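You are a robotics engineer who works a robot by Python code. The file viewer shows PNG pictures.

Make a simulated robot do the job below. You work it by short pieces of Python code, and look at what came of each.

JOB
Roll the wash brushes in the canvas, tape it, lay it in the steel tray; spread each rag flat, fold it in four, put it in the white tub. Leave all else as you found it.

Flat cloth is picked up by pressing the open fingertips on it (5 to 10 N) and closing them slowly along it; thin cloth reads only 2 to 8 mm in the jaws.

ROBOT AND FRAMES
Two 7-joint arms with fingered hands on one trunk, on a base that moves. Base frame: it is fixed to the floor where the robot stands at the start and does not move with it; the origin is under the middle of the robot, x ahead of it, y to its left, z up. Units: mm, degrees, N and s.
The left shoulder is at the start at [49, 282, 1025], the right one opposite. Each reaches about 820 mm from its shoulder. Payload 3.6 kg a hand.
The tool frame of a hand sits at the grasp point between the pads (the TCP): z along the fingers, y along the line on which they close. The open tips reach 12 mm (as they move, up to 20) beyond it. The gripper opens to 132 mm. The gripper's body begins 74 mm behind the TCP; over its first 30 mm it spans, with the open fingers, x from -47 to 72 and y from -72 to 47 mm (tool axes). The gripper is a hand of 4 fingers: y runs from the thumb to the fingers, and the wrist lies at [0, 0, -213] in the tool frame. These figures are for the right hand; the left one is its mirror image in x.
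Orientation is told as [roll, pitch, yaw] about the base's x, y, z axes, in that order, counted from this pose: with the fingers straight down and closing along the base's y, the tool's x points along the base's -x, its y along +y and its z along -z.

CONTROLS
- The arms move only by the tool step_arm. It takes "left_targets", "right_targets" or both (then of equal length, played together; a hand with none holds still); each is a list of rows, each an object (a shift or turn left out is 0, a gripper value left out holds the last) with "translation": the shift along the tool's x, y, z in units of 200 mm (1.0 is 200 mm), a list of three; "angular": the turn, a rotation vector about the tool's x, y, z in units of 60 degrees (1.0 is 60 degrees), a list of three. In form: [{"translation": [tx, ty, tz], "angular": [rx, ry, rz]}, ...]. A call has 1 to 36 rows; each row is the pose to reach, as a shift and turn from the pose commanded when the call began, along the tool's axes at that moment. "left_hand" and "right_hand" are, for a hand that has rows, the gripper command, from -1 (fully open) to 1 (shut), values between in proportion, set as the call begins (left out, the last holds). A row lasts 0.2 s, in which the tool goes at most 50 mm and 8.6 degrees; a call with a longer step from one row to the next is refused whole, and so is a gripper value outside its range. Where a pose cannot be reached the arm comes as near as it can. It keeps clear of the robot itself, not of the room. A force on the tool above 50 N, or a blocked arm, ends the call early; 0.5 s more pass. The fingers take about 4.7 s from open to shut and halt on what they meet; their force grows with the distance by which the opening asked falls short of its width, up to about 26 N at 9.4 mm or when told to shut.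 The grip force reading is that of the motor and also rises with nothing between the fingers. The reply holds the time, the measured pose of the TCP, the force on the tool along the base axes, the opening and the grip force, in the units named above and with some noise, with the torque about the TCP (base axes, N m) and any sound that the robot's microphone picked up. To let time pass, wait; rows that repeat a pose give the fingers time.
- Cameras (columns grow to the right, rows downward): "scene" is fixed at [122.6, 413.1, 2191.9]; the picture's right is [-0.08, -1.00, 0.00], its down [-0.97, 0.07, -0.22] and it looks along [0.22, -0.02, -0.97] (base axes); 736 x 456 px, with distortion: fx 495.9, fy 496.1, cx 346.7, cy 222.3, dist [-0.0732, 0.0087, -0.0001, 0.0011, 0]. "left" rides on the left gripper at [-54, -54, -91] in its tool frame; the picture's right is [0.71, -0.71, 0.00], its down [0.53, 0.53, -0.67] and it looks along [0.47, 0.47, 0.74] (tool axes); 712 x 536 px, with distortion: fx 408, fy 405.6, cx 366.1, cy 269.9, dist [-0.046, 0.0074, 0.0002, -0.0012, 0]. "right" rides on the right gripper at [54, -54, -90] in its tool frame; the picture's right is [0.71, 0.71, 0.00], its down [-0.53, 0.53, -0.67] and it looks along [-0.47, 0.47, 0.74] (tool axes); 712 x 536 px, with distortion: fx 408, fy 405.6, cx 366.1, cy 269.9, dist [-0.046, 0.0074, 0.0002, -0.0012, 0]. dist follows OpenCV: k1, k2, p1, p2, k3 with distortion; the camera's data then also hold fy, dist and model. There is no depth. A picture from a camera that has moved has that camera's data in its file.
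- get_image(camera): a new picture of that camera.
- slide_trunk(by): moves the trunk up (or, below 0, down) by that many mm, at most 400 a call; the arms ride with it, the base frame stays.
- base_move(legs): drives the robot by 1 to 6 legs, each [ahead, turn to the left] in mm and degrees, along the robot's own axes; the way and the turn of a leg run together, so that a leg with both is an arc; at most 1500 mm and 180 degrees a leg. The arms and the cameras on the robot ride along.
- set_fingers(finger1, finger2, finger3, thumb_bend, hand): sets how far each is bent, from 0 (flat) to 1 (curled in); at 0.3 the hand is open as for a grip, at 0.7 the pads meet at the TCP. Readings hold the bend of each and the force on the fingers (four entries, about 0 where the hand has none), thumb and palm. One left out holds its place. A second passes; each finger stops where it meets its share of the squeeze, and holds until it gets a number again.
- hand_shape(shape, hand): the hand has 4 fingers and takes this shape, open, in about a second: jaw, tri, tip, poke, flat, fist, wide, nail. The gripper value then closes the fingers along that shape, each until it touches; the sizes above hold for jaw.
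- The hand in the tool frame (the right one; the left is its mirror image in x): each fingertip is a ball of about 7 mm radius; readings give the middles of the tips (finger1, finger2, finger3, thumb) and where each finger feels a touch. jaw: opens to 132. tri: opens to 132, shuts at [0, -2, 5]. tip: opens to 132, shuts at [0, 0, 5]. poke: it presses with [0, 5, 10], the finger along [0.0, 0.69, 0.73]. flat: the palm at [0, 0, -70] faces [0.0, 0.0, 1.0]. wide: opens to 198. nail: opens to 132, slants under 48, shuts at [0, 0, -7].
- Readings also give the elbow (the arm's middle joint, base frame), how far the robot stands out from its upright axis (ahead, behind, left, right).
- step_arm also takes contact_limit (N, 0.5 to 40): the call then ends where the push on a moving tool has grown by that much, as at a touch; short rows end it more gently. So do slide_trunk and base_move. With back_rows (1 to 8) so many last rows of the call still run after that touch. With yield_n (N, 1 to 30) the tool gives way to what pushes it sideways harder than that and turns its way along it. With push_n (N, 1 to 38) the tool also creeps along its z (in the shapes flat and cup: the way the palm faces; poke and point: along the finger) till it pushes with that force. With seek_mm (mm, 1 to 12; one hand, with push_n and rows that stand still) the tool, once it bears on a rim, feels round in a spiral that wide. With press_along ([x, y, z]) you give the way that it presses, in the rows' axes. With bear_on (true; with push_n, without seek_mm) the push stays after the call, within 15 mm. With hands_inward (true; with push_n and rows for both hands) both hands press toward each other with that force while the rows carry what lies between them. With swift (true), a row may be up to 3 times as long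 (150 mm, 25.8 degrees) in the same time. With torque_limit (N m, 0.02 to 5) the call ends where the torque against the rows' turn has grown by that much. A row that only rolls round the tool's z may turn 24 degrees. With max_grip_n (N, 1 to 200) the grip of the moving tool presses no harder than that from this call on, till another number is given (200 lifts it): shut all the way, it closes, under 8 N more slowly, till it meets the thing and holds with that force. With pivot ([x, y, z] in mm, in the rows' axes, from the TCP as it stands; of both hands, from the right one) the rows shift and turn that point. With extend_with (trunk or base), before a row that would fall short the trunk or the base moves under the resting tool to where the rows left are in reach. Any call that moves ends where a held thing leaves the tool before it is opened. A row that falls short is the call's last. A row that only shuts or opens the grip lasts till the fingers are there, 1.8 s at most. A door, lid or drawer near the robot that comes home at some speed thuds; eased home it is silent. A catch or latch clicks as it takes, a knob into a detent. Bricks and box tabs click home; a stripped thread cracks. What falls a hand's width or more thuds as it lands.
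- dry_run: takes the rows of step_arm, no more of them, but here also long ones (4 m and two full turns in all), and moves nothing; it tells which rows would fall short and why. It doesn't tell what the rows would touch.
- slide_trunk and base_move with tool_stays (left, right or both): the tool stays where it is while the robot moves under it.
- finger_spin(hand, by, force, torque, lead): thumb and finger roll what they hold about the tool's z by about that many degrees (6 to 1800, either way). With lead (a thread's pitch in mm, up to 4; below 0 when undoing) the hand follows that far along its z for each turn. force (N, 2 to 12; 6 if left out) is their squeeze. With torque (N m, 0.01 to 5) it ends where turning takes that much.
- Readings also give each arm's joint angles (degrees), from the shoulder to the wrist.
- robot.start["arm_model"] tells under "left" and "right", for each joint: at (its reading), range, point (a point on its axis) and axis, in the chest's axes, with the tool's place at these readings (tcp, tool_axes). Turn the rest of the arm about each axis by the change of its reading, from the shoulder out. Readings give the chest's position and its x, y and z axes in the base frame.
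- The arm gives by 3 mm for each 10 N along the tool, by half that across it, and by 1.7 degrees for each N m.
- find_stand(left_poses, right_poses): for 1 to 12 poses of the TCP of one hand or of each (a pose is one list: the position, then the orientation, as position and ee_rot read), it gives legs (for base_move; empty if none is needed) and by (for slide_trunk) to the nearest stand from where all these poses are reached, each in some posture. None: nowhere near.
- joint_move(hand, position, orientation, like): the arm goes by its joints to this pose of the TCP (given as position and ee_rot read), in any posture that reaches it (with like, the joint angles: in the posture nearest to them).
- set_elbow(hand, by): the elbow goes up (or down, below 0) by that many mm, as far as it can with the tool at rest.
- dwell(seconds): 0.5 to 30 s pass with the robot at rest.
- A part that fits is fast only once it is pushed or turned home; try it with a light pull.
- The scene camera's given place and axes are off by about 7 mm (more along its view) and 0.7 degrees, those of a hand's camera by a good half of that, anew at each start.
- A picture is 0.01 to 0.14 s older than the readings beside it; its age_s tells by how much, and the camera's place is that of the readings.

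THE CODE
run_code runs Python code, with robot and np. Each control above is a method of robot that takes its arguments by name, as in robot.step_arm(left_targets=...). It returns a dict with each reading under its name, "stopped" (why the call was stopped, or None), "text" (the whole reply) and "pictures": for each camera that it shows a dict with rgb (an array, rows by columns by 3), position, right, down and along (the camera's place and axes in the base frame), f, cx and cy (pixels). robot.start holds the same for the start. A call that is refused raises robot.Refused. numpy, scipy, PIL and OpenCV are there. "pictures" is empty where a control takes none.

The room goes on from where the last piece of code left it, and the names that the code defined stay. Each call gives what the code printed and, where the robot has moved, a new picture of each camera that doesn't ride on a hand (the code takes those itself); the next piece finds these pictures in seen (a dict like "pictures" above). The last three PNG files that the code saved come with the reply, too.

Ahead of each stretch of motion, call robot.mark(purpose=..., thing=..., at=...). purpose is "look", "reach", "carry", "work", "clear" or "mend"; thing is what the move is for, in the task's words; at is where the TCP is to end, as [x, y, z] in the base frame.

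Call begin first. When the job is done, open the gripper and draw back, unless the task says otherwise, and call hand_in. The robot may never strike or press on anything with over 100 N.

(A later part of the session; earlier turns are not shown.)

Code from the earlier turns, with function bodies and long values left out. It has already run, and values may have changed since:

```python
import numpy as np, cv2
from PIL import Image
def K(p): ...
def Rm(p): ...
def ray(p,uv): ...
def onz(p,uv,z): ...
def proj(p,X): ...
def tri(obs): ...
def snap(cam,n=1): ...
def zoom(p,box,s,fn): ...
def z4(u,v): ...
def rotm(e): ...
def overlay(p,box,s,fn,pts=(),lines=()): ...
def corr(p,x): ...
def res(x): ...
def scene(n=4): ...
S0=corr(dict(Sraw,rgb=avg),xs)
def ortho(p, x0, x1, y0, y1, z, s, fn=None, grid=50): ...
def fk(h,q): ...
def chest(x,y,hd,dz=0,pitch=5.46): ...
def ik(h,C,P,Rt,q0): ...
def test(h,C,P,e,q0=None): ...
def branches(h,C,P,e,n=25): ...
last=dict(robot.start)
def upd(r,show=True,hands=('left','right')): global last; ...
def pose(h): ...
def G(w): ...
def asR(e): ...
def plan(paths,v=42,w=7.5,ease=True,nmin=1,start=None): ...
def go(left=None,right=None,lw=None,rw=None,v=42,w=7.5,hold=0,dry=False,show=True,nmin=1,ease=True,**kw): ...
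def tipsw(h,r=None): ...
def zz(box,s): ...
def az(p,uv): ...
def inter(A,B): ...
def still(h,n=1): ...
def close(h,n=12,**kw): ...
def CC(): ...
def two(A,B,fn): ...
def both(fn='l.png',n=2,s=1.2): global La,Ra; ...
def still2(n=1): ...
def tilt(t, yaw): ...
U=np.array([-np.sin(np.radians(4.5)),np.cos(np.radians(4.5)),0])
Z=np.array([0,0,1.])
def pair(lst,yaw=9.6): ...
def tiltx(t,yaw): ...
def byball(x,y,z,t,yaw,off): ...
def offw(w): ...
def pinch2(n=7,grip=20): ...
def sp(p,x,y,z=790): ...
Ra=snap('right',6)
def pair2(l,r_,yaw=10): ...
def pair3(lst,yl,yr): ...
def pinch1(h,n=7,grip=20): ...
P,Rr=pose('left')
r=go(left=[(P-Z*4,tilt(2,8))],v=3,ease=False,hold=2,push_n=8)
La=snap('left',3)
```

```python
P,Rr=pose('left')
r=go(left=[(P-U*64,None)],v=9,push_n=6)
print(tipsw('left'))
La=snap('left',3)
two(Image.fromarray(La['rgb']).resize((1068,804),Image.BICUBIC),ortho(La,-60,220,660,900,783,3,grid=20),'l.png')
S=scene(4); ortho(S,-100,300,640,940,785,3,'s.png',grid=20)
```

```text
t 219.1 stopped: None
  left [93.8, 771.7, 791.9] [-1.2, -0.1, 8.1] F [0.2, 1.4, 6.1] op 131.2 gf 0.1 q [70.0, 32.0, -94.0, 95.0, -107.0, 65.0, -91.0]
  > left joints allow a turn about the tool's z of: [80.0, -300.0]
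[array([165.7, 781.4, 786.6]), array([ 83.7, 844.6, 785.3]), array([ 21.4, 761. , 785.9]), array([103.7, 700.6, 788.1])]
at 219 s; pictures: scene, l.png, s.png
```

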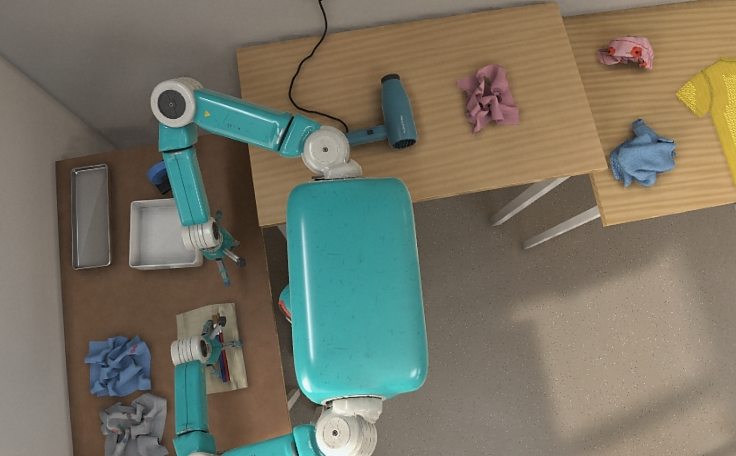

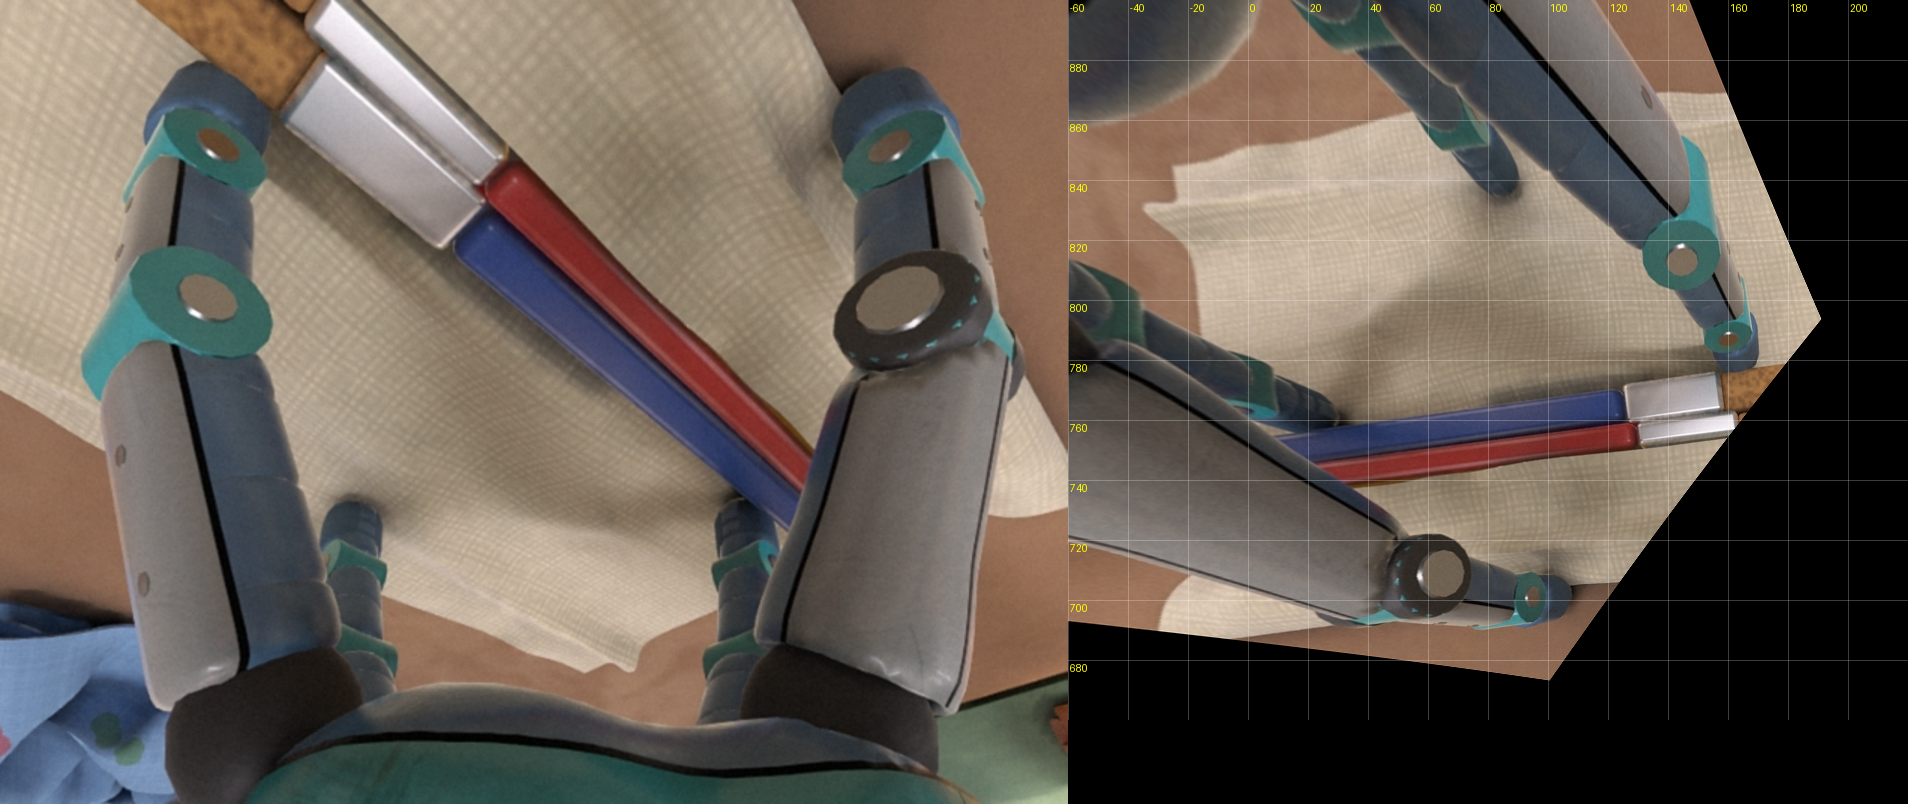

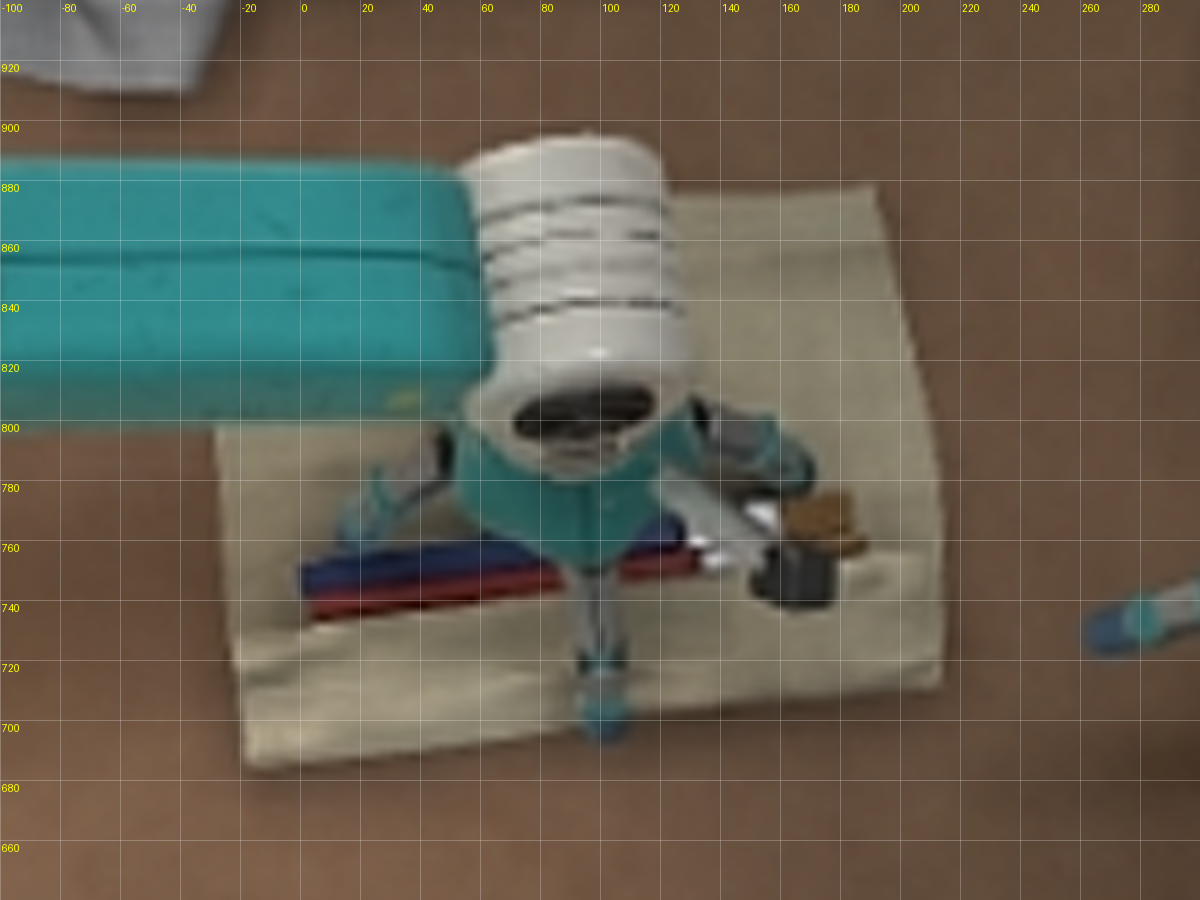

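```python
ortho(S0,-100,300,600,960,781,3,'s.png',grid=20)
Image.fromarray(La['rgb']).crop((330,0,712,400)).resize((1146,1200),Image.BICUBIC).save('l.png')
```

```text
at 219 s; pictures: s.png, l.png
```

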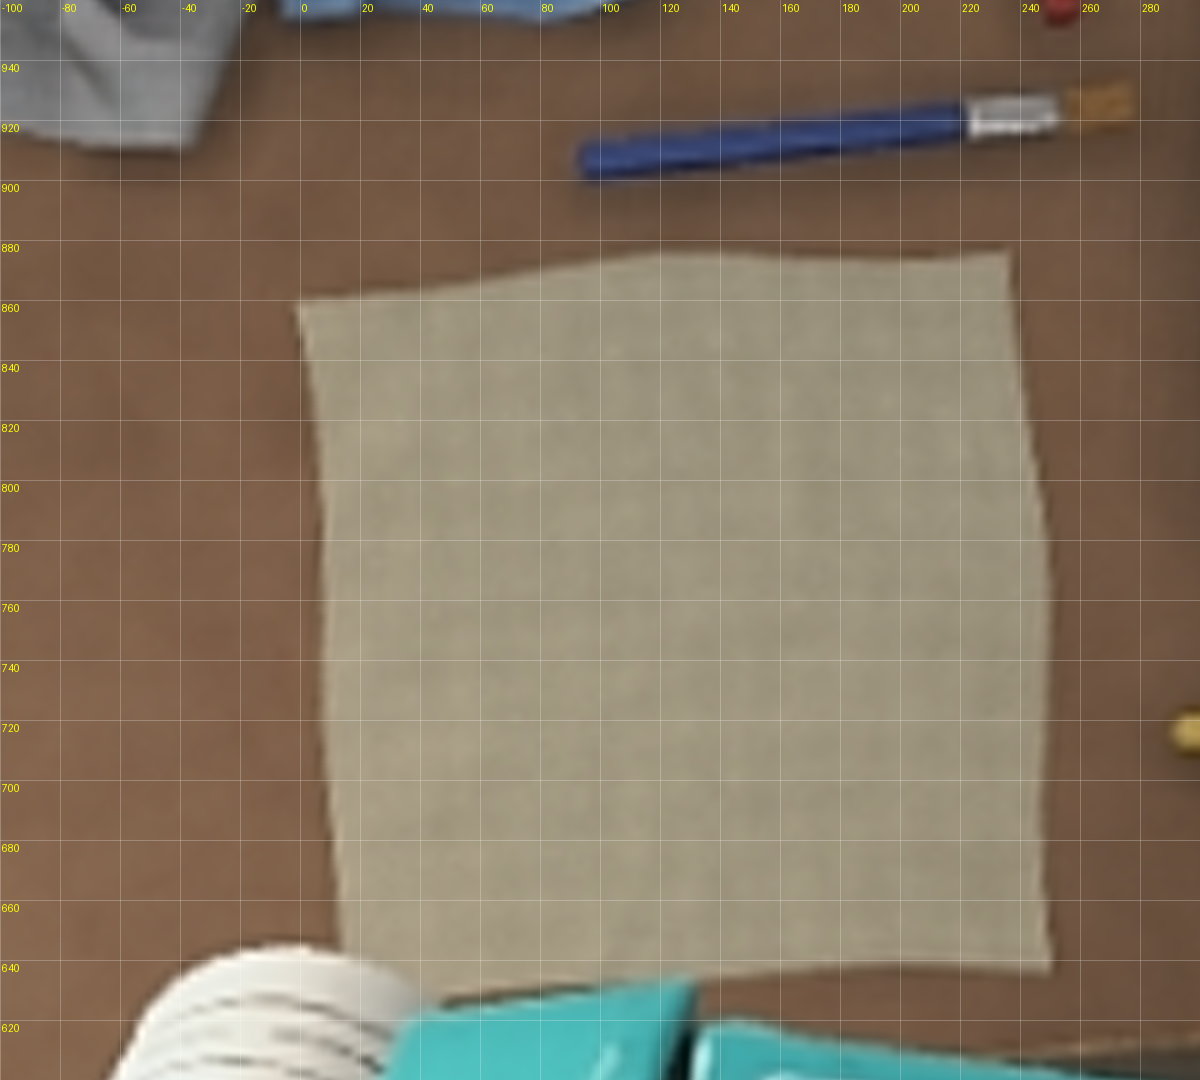

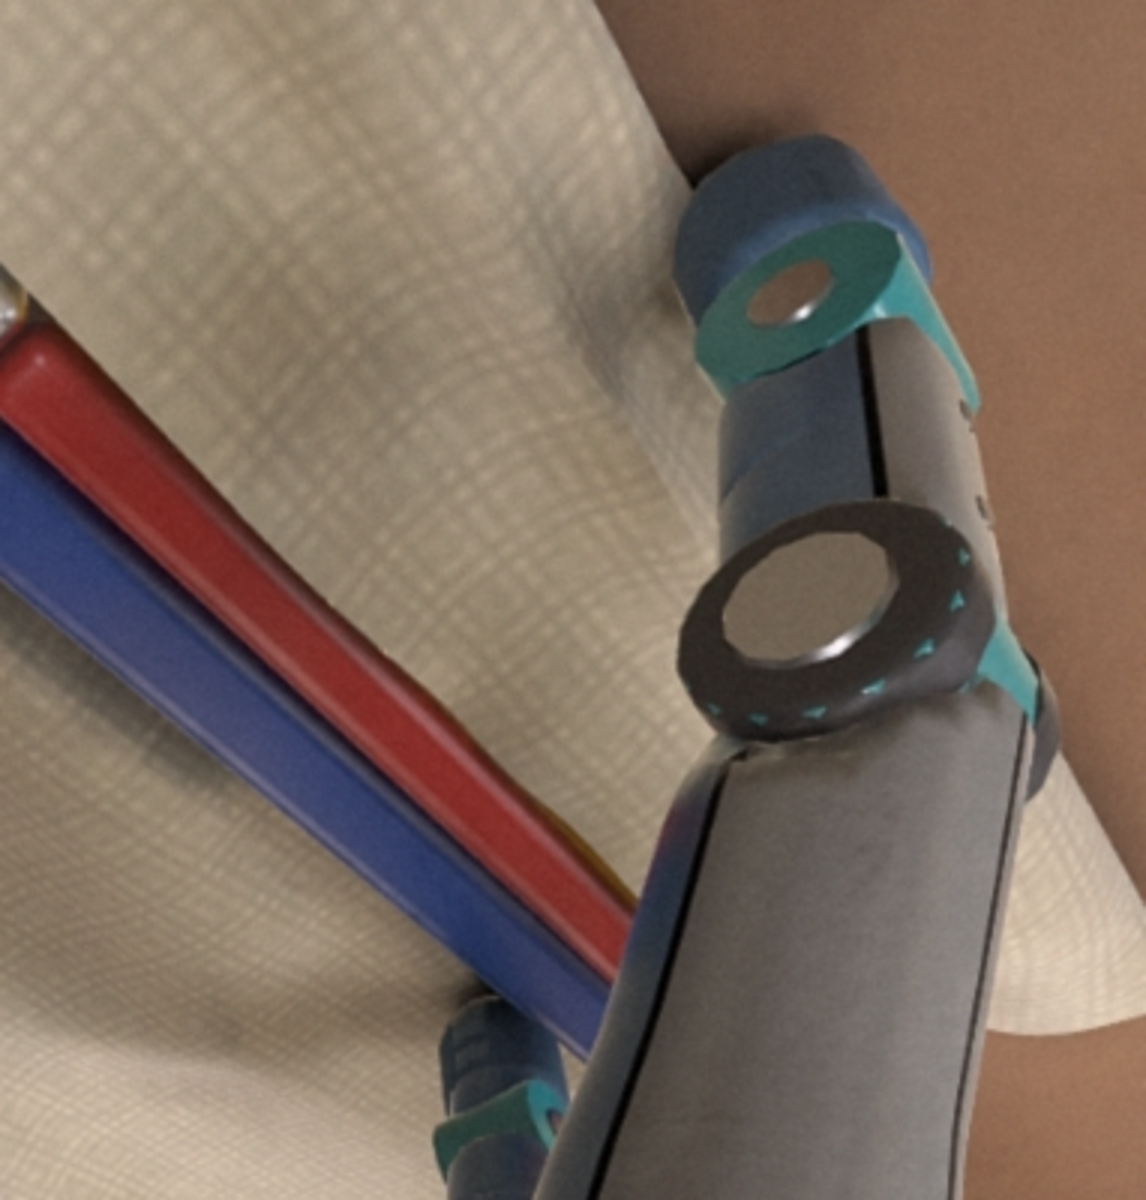

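```python
P,Rr=pose('left')
U8=np.array([-np.sin(np.radians(8)),np.cos(np.radians(8)),0])
robot.mark(purpose='work',thing='wash brushes: push them snug into the fold of the canvas',at=(P-U8*17).tolist())
r=go(left=[(P-U8*3+Z*2,tilt(-0.8,8)),(P-U8*18+Z*2,tilt(-0.8,8))],v=3,ease=False,lw=96,push_n=3,hold=1)
print(tipsw('left'))
La=snap('left',3)
two(Image.fromarray(La['rgb']).resize((1068,804),Image.BICUBIC),ortho(La,-60,220,660,900,786,3,grid=20),'l.png')
S=scene(4); ortho(S,-100,300,640,940,785,3,'s.png',grid=20)
```

```text
t 221.2 stopped: None
  left [95.7, 752.8, 791.8] [-0.1, 0.0, 8.0] F [-0.1, -0.4, 3.4] op 70.3 gf 0.7 q [70.0, 33.0, -95.0, 100.0, -111.0, 66.0, -85.0]
  > left joints allow a turn about the tool's z of: [90.0, -300.0]
[array([121.2, 756.1, 789.1]), array([ 91.1, 785.7, 786.8]), array([ 66.5, 748.7, 787.1]), array([104.1, 695.6, 788. ])]
at 223 s; pictures: scene, l.png, s.png
```

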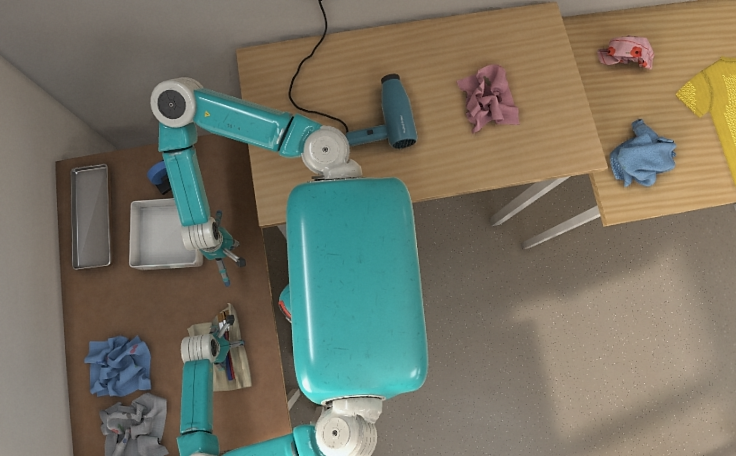

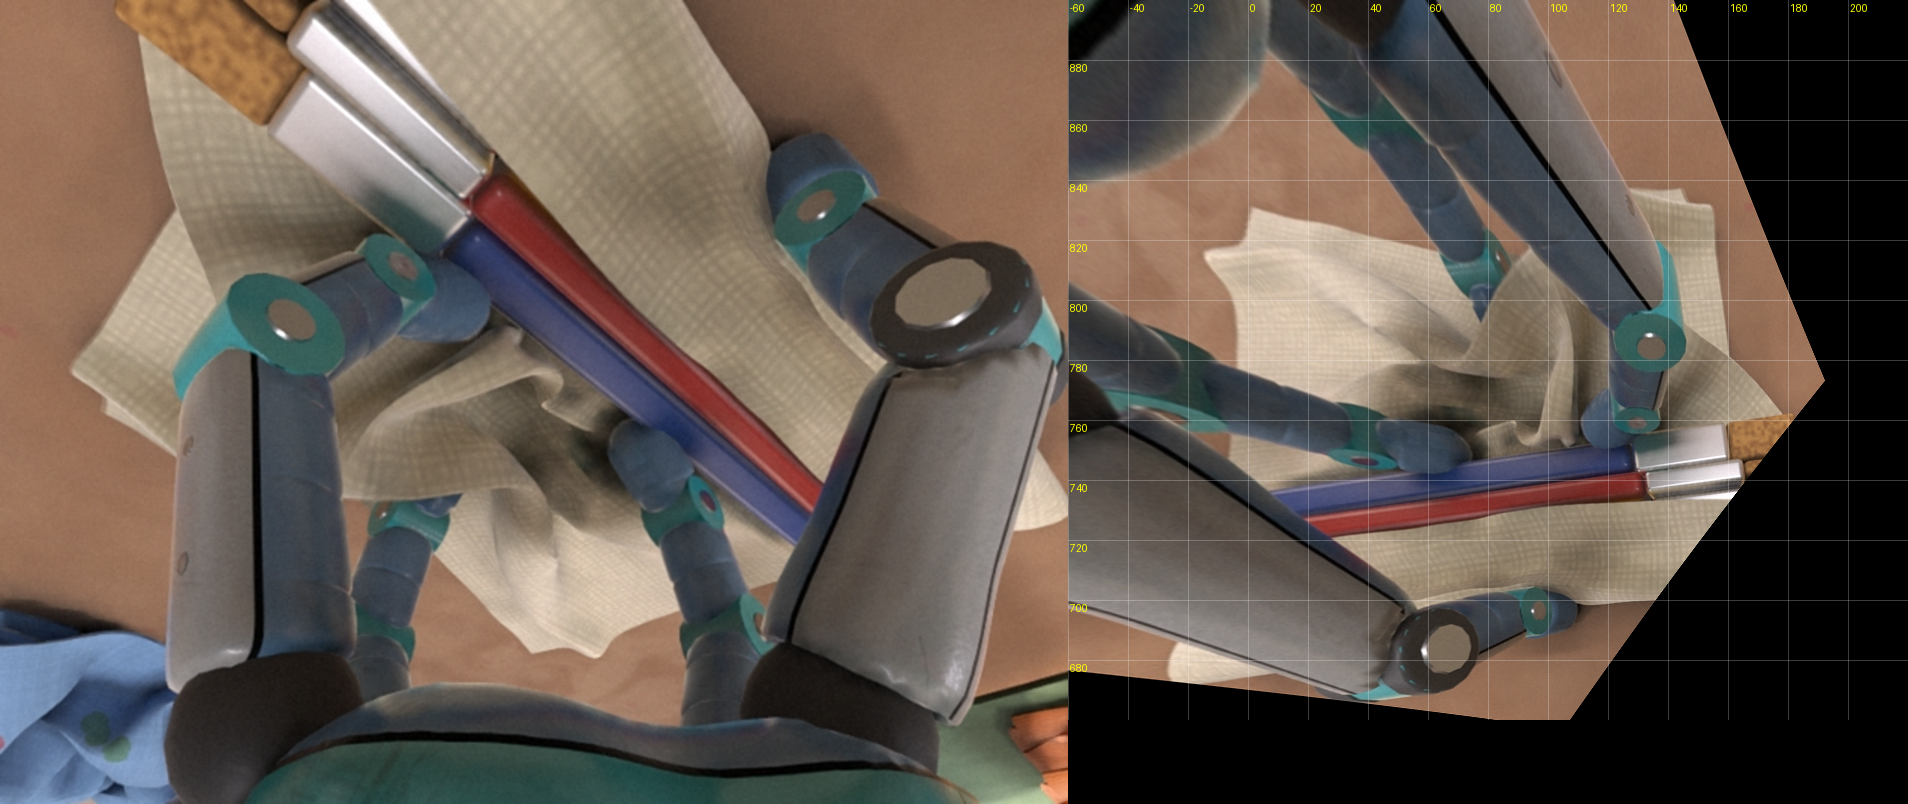

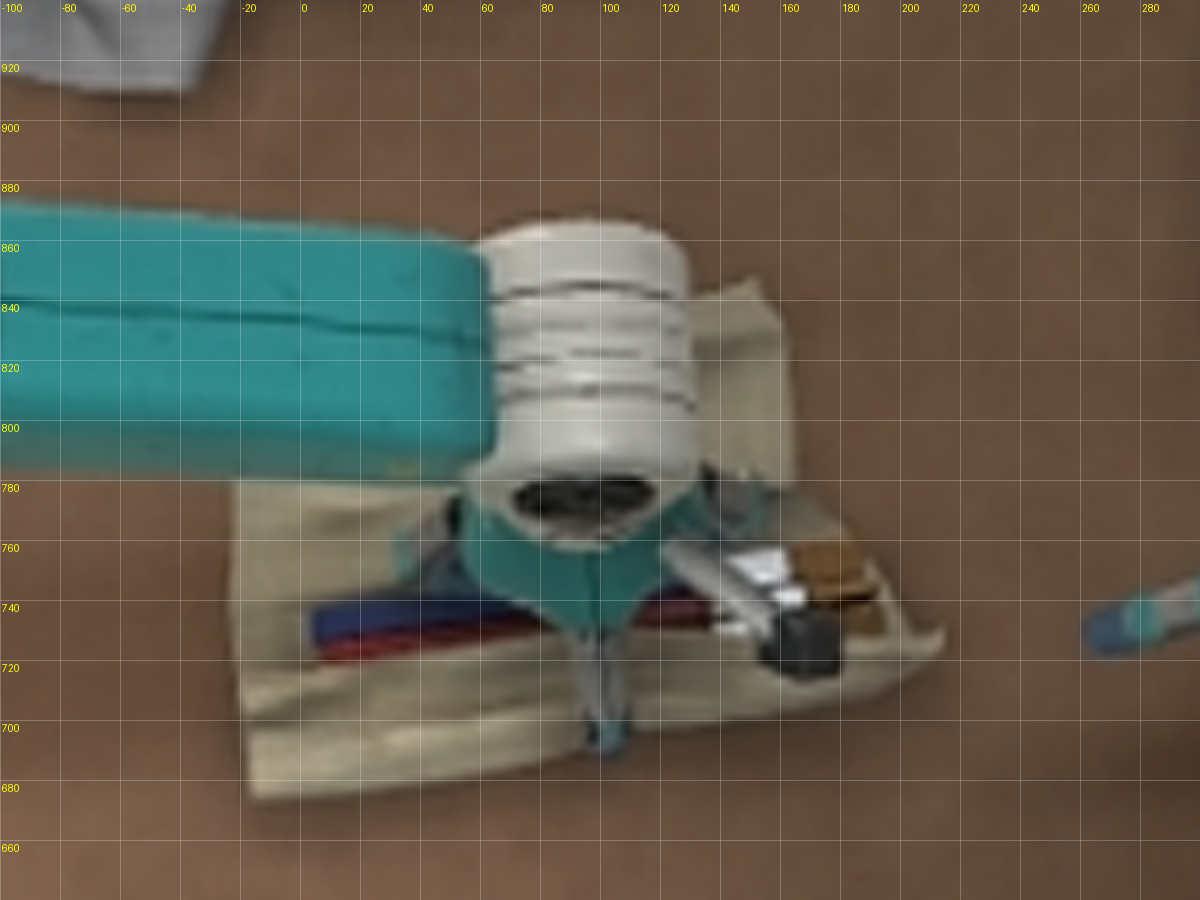

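```python
P,Rr=pose('left')
robot.mark(purpose='mend',thing='canvas: smooth out the rucks',at=(P+U8*18).tolist())
r=go(left=[(P+U8*18,tilt(1.0,8))],v=3,ease=False,lw=132,push_n=4,hold=11)
print(tipsw('left'))
La=snap('left',3)
two(Image.fromarray(La['rgb']).resize((1068,804),Image.BICUBIC),ortho(La,-60,220,660,900,786,3,grid=20),'l.png')
S=scene(4); ortho(S,-100,300,640,940,785,3,'s.png',grid=20)
```

```text
t 226.5 stopped: None
  left [93.8, 771.4, 791.5] [-0.7, -0.2, 7.8] F [0.5, -0.3, 2.6] op 131.6 gf 0.0 q [70.0, 33.0, -94.0, 96.0, -108.0, 65.0, -90.0]
  > left joints allow a turn about the tool's z of: [80.0, -300.0]
[array([165.5, 781.1, 786.7]), array([ 83.9, 842.6, 785.4]), array([ 21.3, 761.8, 786.4]), array([103.5, 699.3, 786.9])]
at 227 s; pictures: scene, l.png, s.png
```

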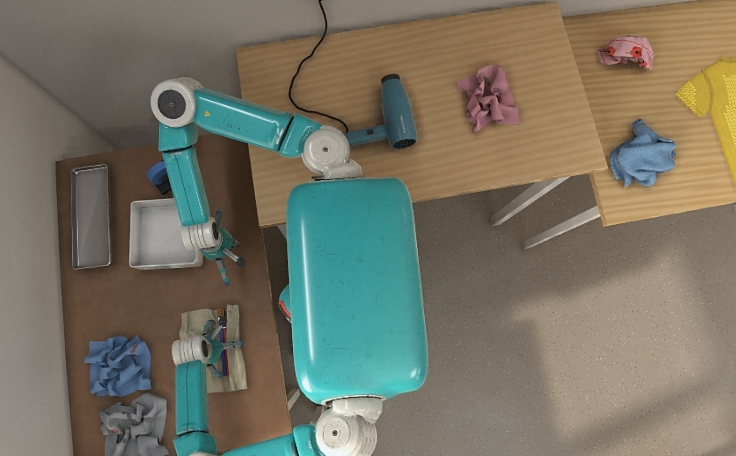

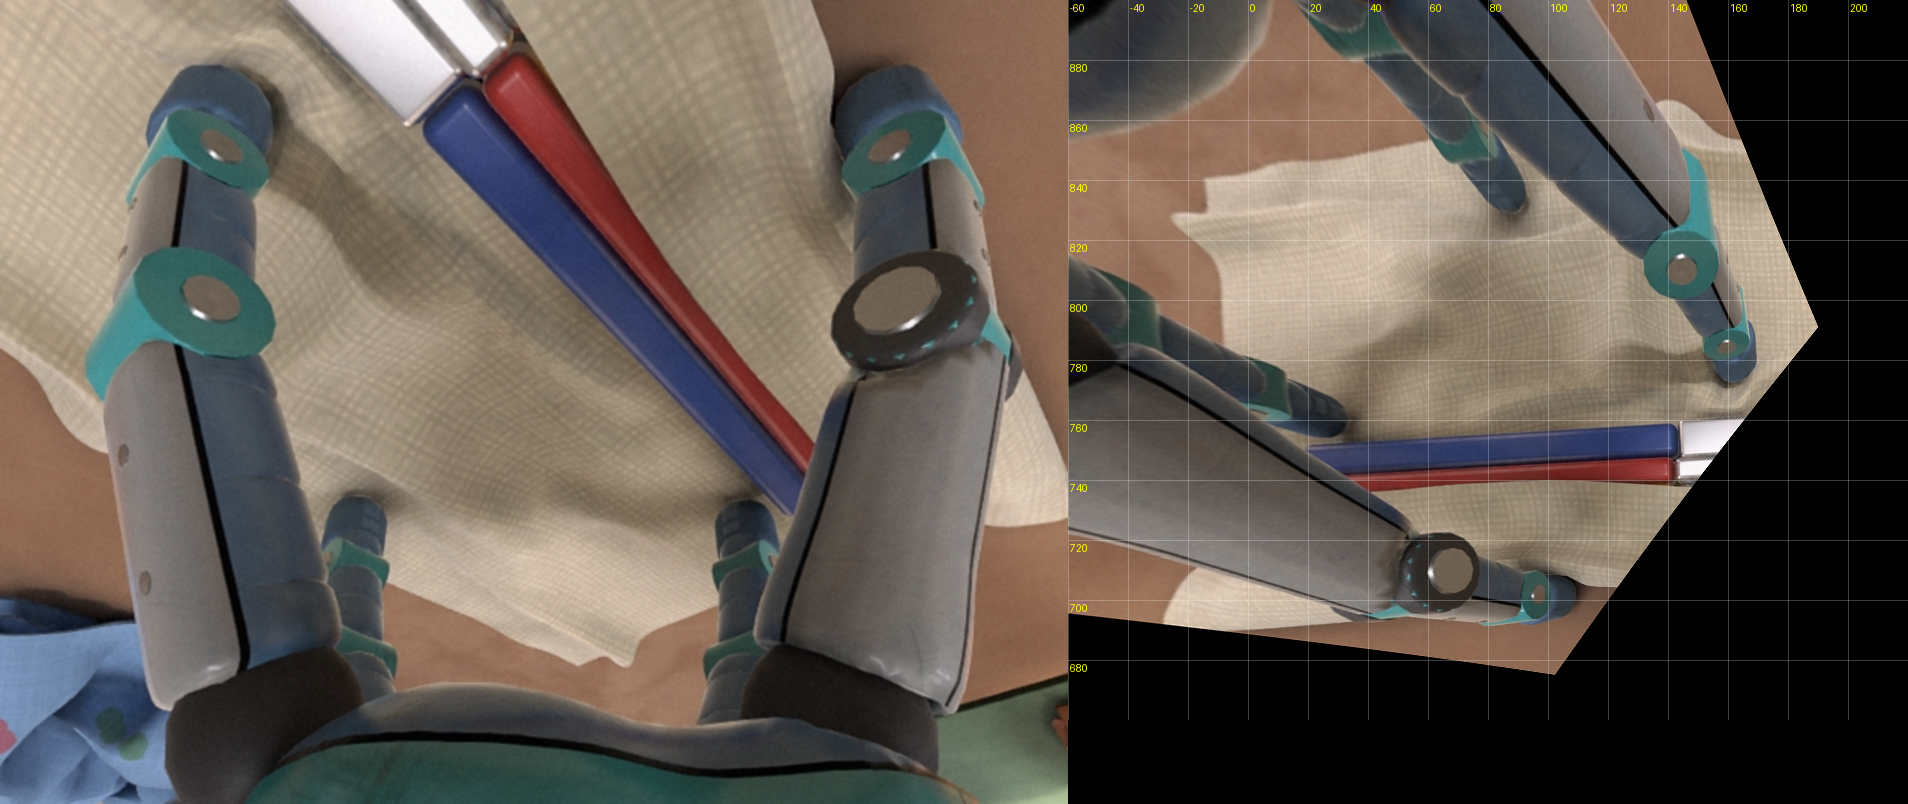

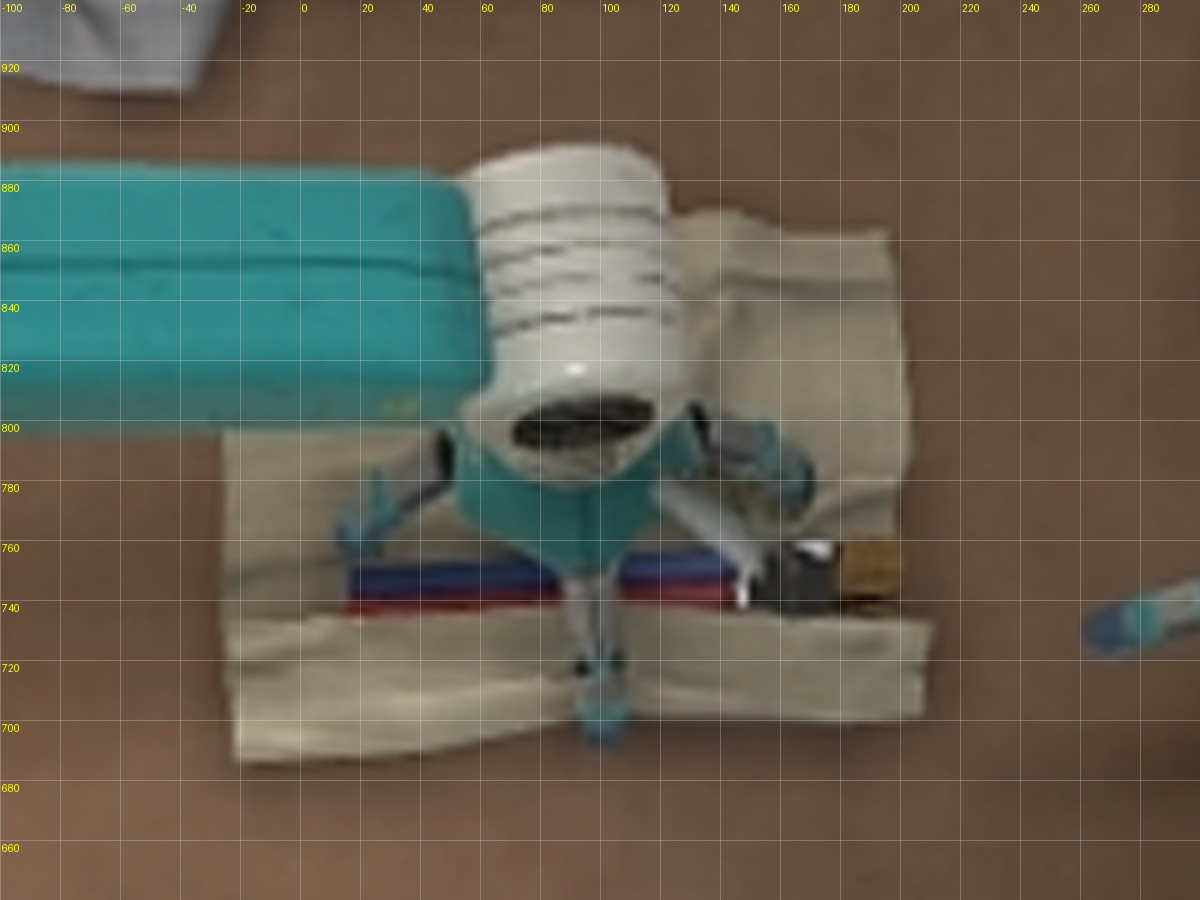

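```python
P,Rr=pose('left')
robot.mark(purpose='reach',thing='canvas: far left corner',at=[-10,825,835])
r=go(left=[(P+Z*28,None),([30,810,850],[0,0,8]),([-12,826,845],[0,0,8])],v=30)
r=upd(robot.hand_shape(shape='tip',hand='left'),hands=('left',))
S=scene(4); ortho(S,-100,300,640,940,785,3,'s.png',grid=20)
both('l.png')
```

```text
t 228.4 stopped: None
  left [-13.1, 825.2, 844.1] [-0.1, 0.4, 8.4] F [0.2, -0.3, 0.3] op 131.6 gf 0.0 q [73.0, 49.0, -91.0, 97.0, -99.0, 66.0, -107.0]
  > left joints allow a turn about the tool's z of: [60.0, -280.0]
t 229.3 stopped: None
  left [-13.0, 824.7, 844.1] [-0.1, 0.5, 8.4] F [0.3, -0.2, 0.4] op 131.9 gf 0.0 q [73.0, 49.0, -92.0, 97.0, -100.0, 66.0, -106.0]
at 229 s; pictures: scene, s.png, l.png
```

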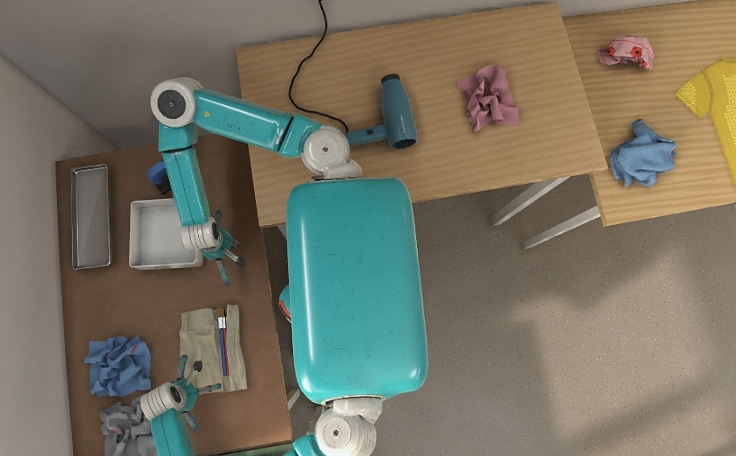

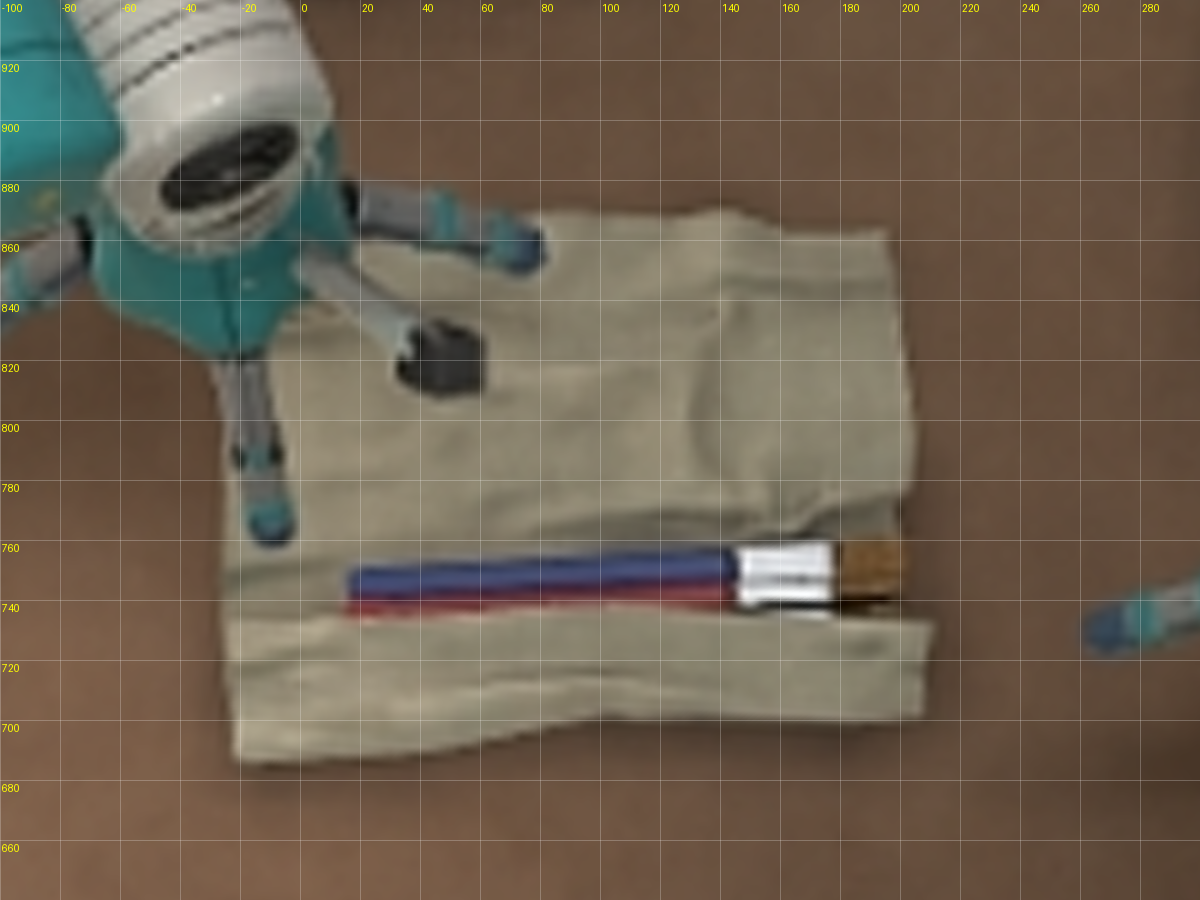

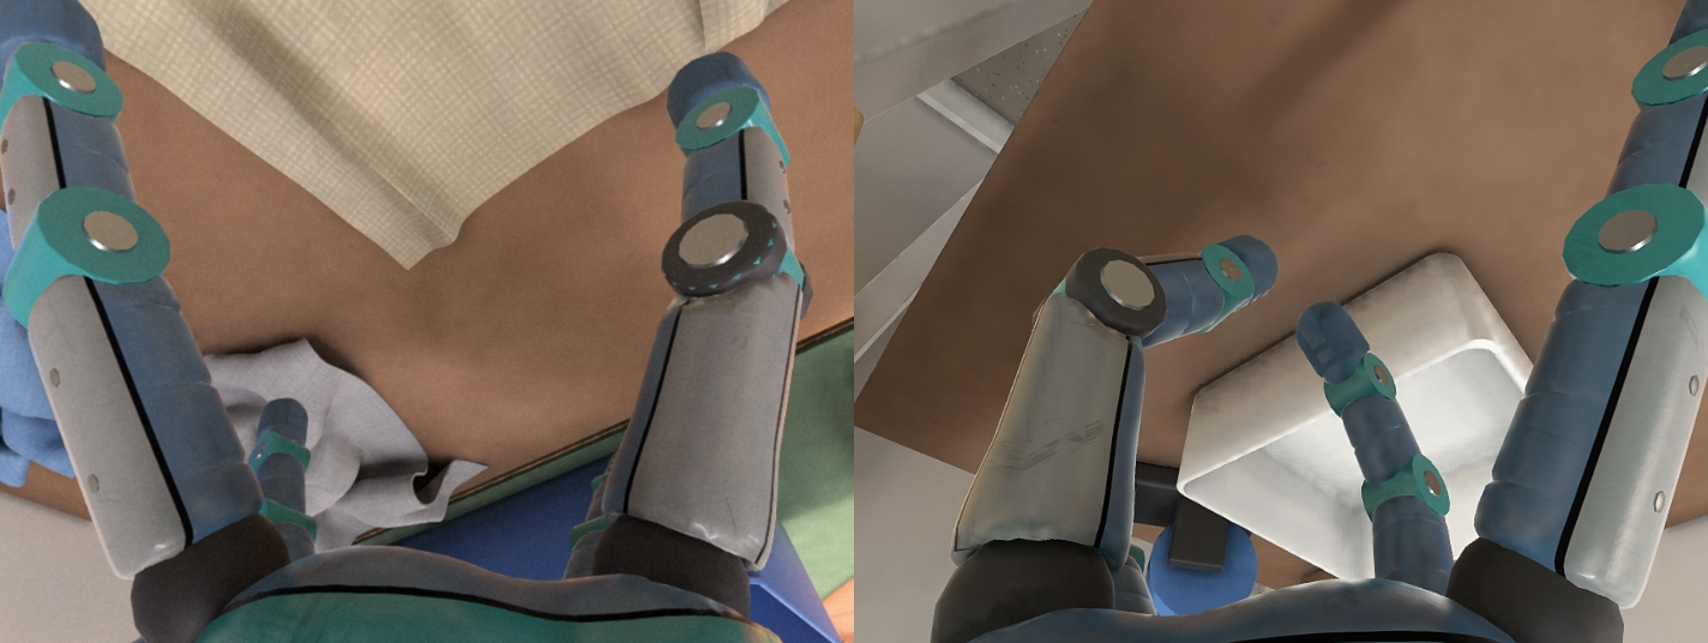

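```python
ortho(La,-90,60,780,900,783,6,'o.png',grid=10)
robot.mark(purpose='reach',thing='canvas: both far corners',at=[181,848,820])
PLn,_=pose('left')
r=go(left=[(PLn+[-3,1,-5],[0,0,11]),([-20,828,822],[0,0,12])],right=[([250,790,890],[0,0,9]),([182,848,826],[0,0,12])],lw=28,rw=28,v=16,hold=4)
both('l.png')
two(ortho(La,-80,40,780,890,784,6,grid=10),ortho(Ra,120,240,790,900,786,6,grid=10),'o.png')
print(tipsw('left'));print(tipsw('right'))
```

```text
t 233.3 stopped: None
  left [-19.5, 827.7, 821.9] [0.2, -0.1, 11.8] F [-0.3, 0.0, 0.4] op 28.0 gf 0.1 q [70.0, 49.0, -92.0, 95.0, -101.0, 64.0, -105.0]
  right [182.2, 848.1, 826.3] [-0.1, -0.2, 12.0] F [0.2, 0.0, -0.1] op 27.6 gf 0.0 q [85.0, 7.0, -100.0, 58.0, 96.0, -64.0, 55.0]
  > left joints allow a turn about the tool's z of: [60.0, -320.0]
  > right joints allow a turn about the tool's z of: [120.0, -220.0]
[array([ 74.1, 846.9, 831.3]), array([-23.5, 847.9, 817.2]), array([-114.3,  808. ,  831.5]), array([-15.5, 806.8, 817.5])]
[array([ 89.3, 829. , 833.8]), array([177.4, 868.8, 821.4]), array([275. , 867.7, 834.3]), array([186.6, 828. , 821.9])]
at 233 s; pictures: scene, l.png, o.png
```

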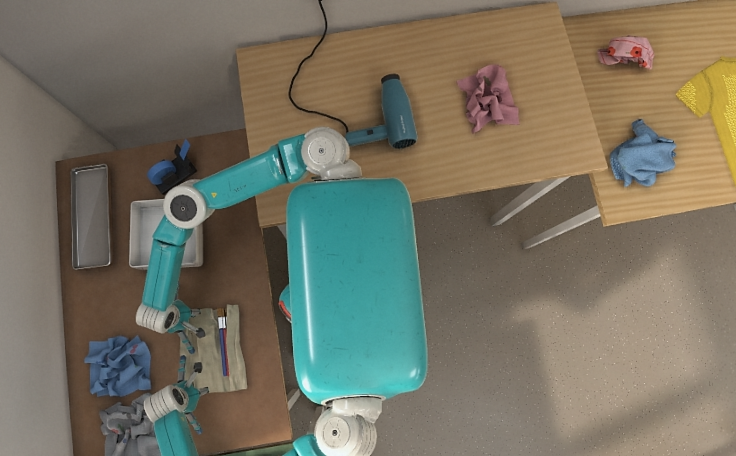

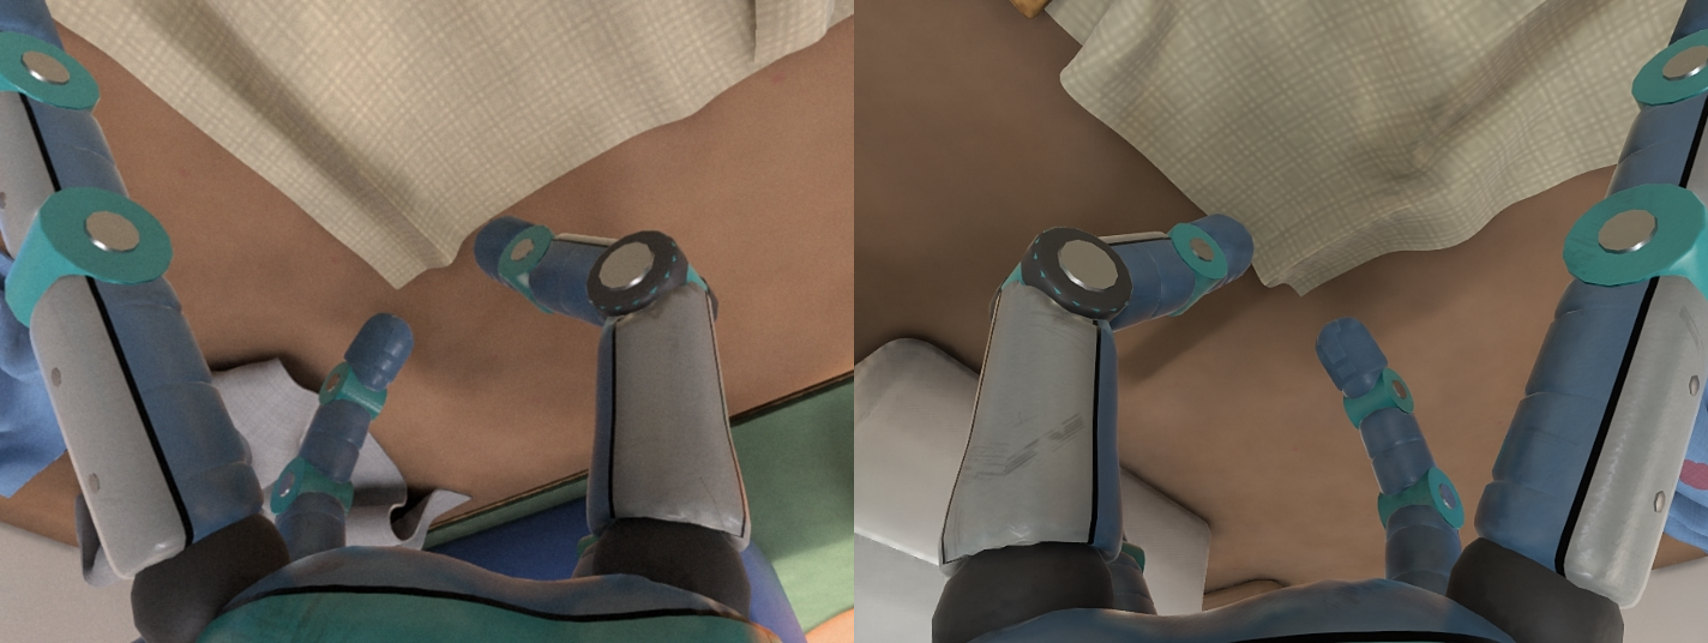

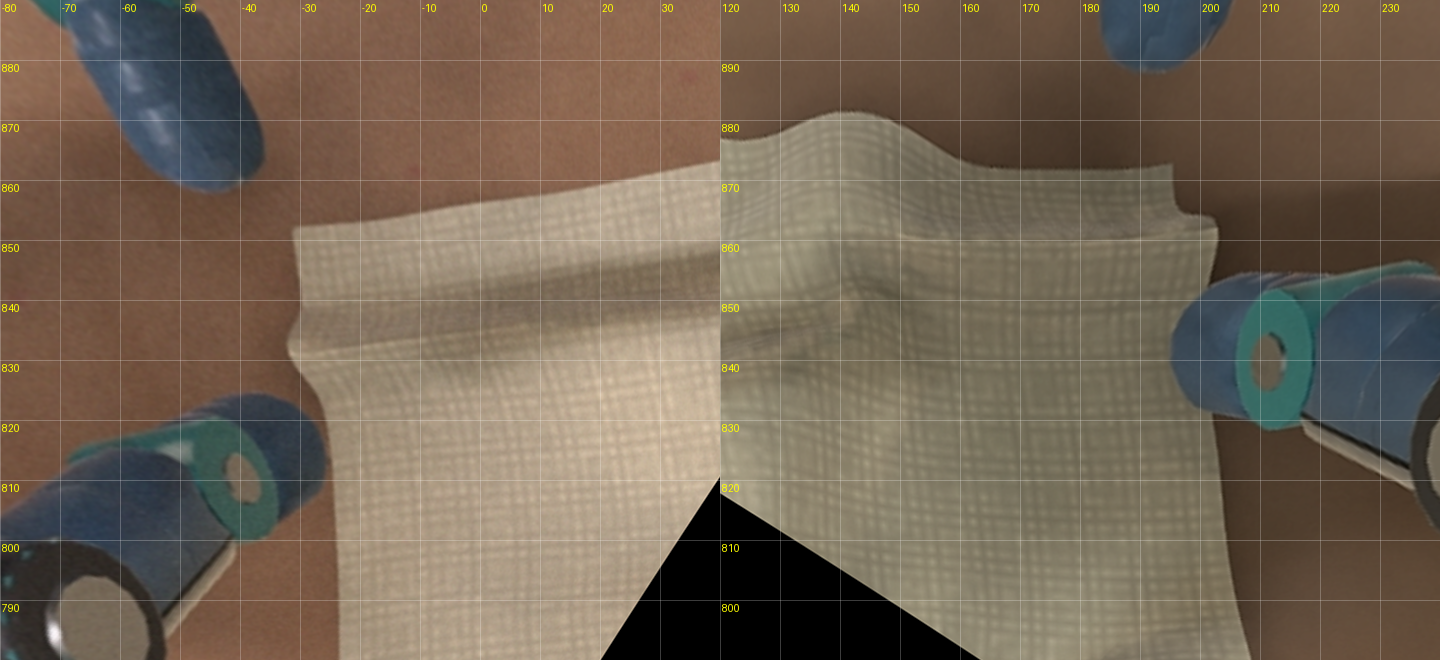

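```python
r=go(left=[([-13,828,808],[0,0,12]),([-13,828,796],[0,0,12])],right=[([184,847,811],[0,0,12]),([184,847,798],[0,0,12])],v=10)
r=pinch2()
both('l.png')
```

```text
t 234.6 stopped: None
  left [-12.9, 828.4, 795.4] [-0.3, 0.1, 12.3] F [-0.3, -0.3, 0.8] op 28.0 gf 0.0 q [68.0, 46.0, -92.0, 91.0, -102.0, 62.0, -105.0]
  right [183.7, 847.3, 797.8] [0.0, 0.3, 11.9] F [-0.2, 0.2, 0.4] op 27.6 gf 0.1 q [82.0, 5.0, -100.0, 55.0, 95.0, -62.0, 54.0]
  > left joints allow a turn about the tool's z of: [60.0, -310.0]
  > right joints allow a turn about the tool's z of: [120.0, -220.0]
t 238.4 stopped: None
  left [-12.6, 828.7, 792.5] [0.0, -0.1, 12.1] F [0.8, -0.4, 6.9] op 0.0 gf 20.1 q [68.0, 45.0, -92.0, 91.0, -102.0, 62.0, -105.0]
  right [183.5, 847.1, 797.9] [0.1, 0.4, 11.9] F [-0.6, 0.0, 6.5] op 0.0 gf 19.8 q [81.0, 5.0, -100.0, 55.0, 94.0, -62.0, 54.0]
  > left joints allow a turn about the tool's z of: [60.0, -310.0]
  > right joints allow a turn about the tool's z of: [120.0, -220.0]
at 238 s; pictures: scene, l.png
```

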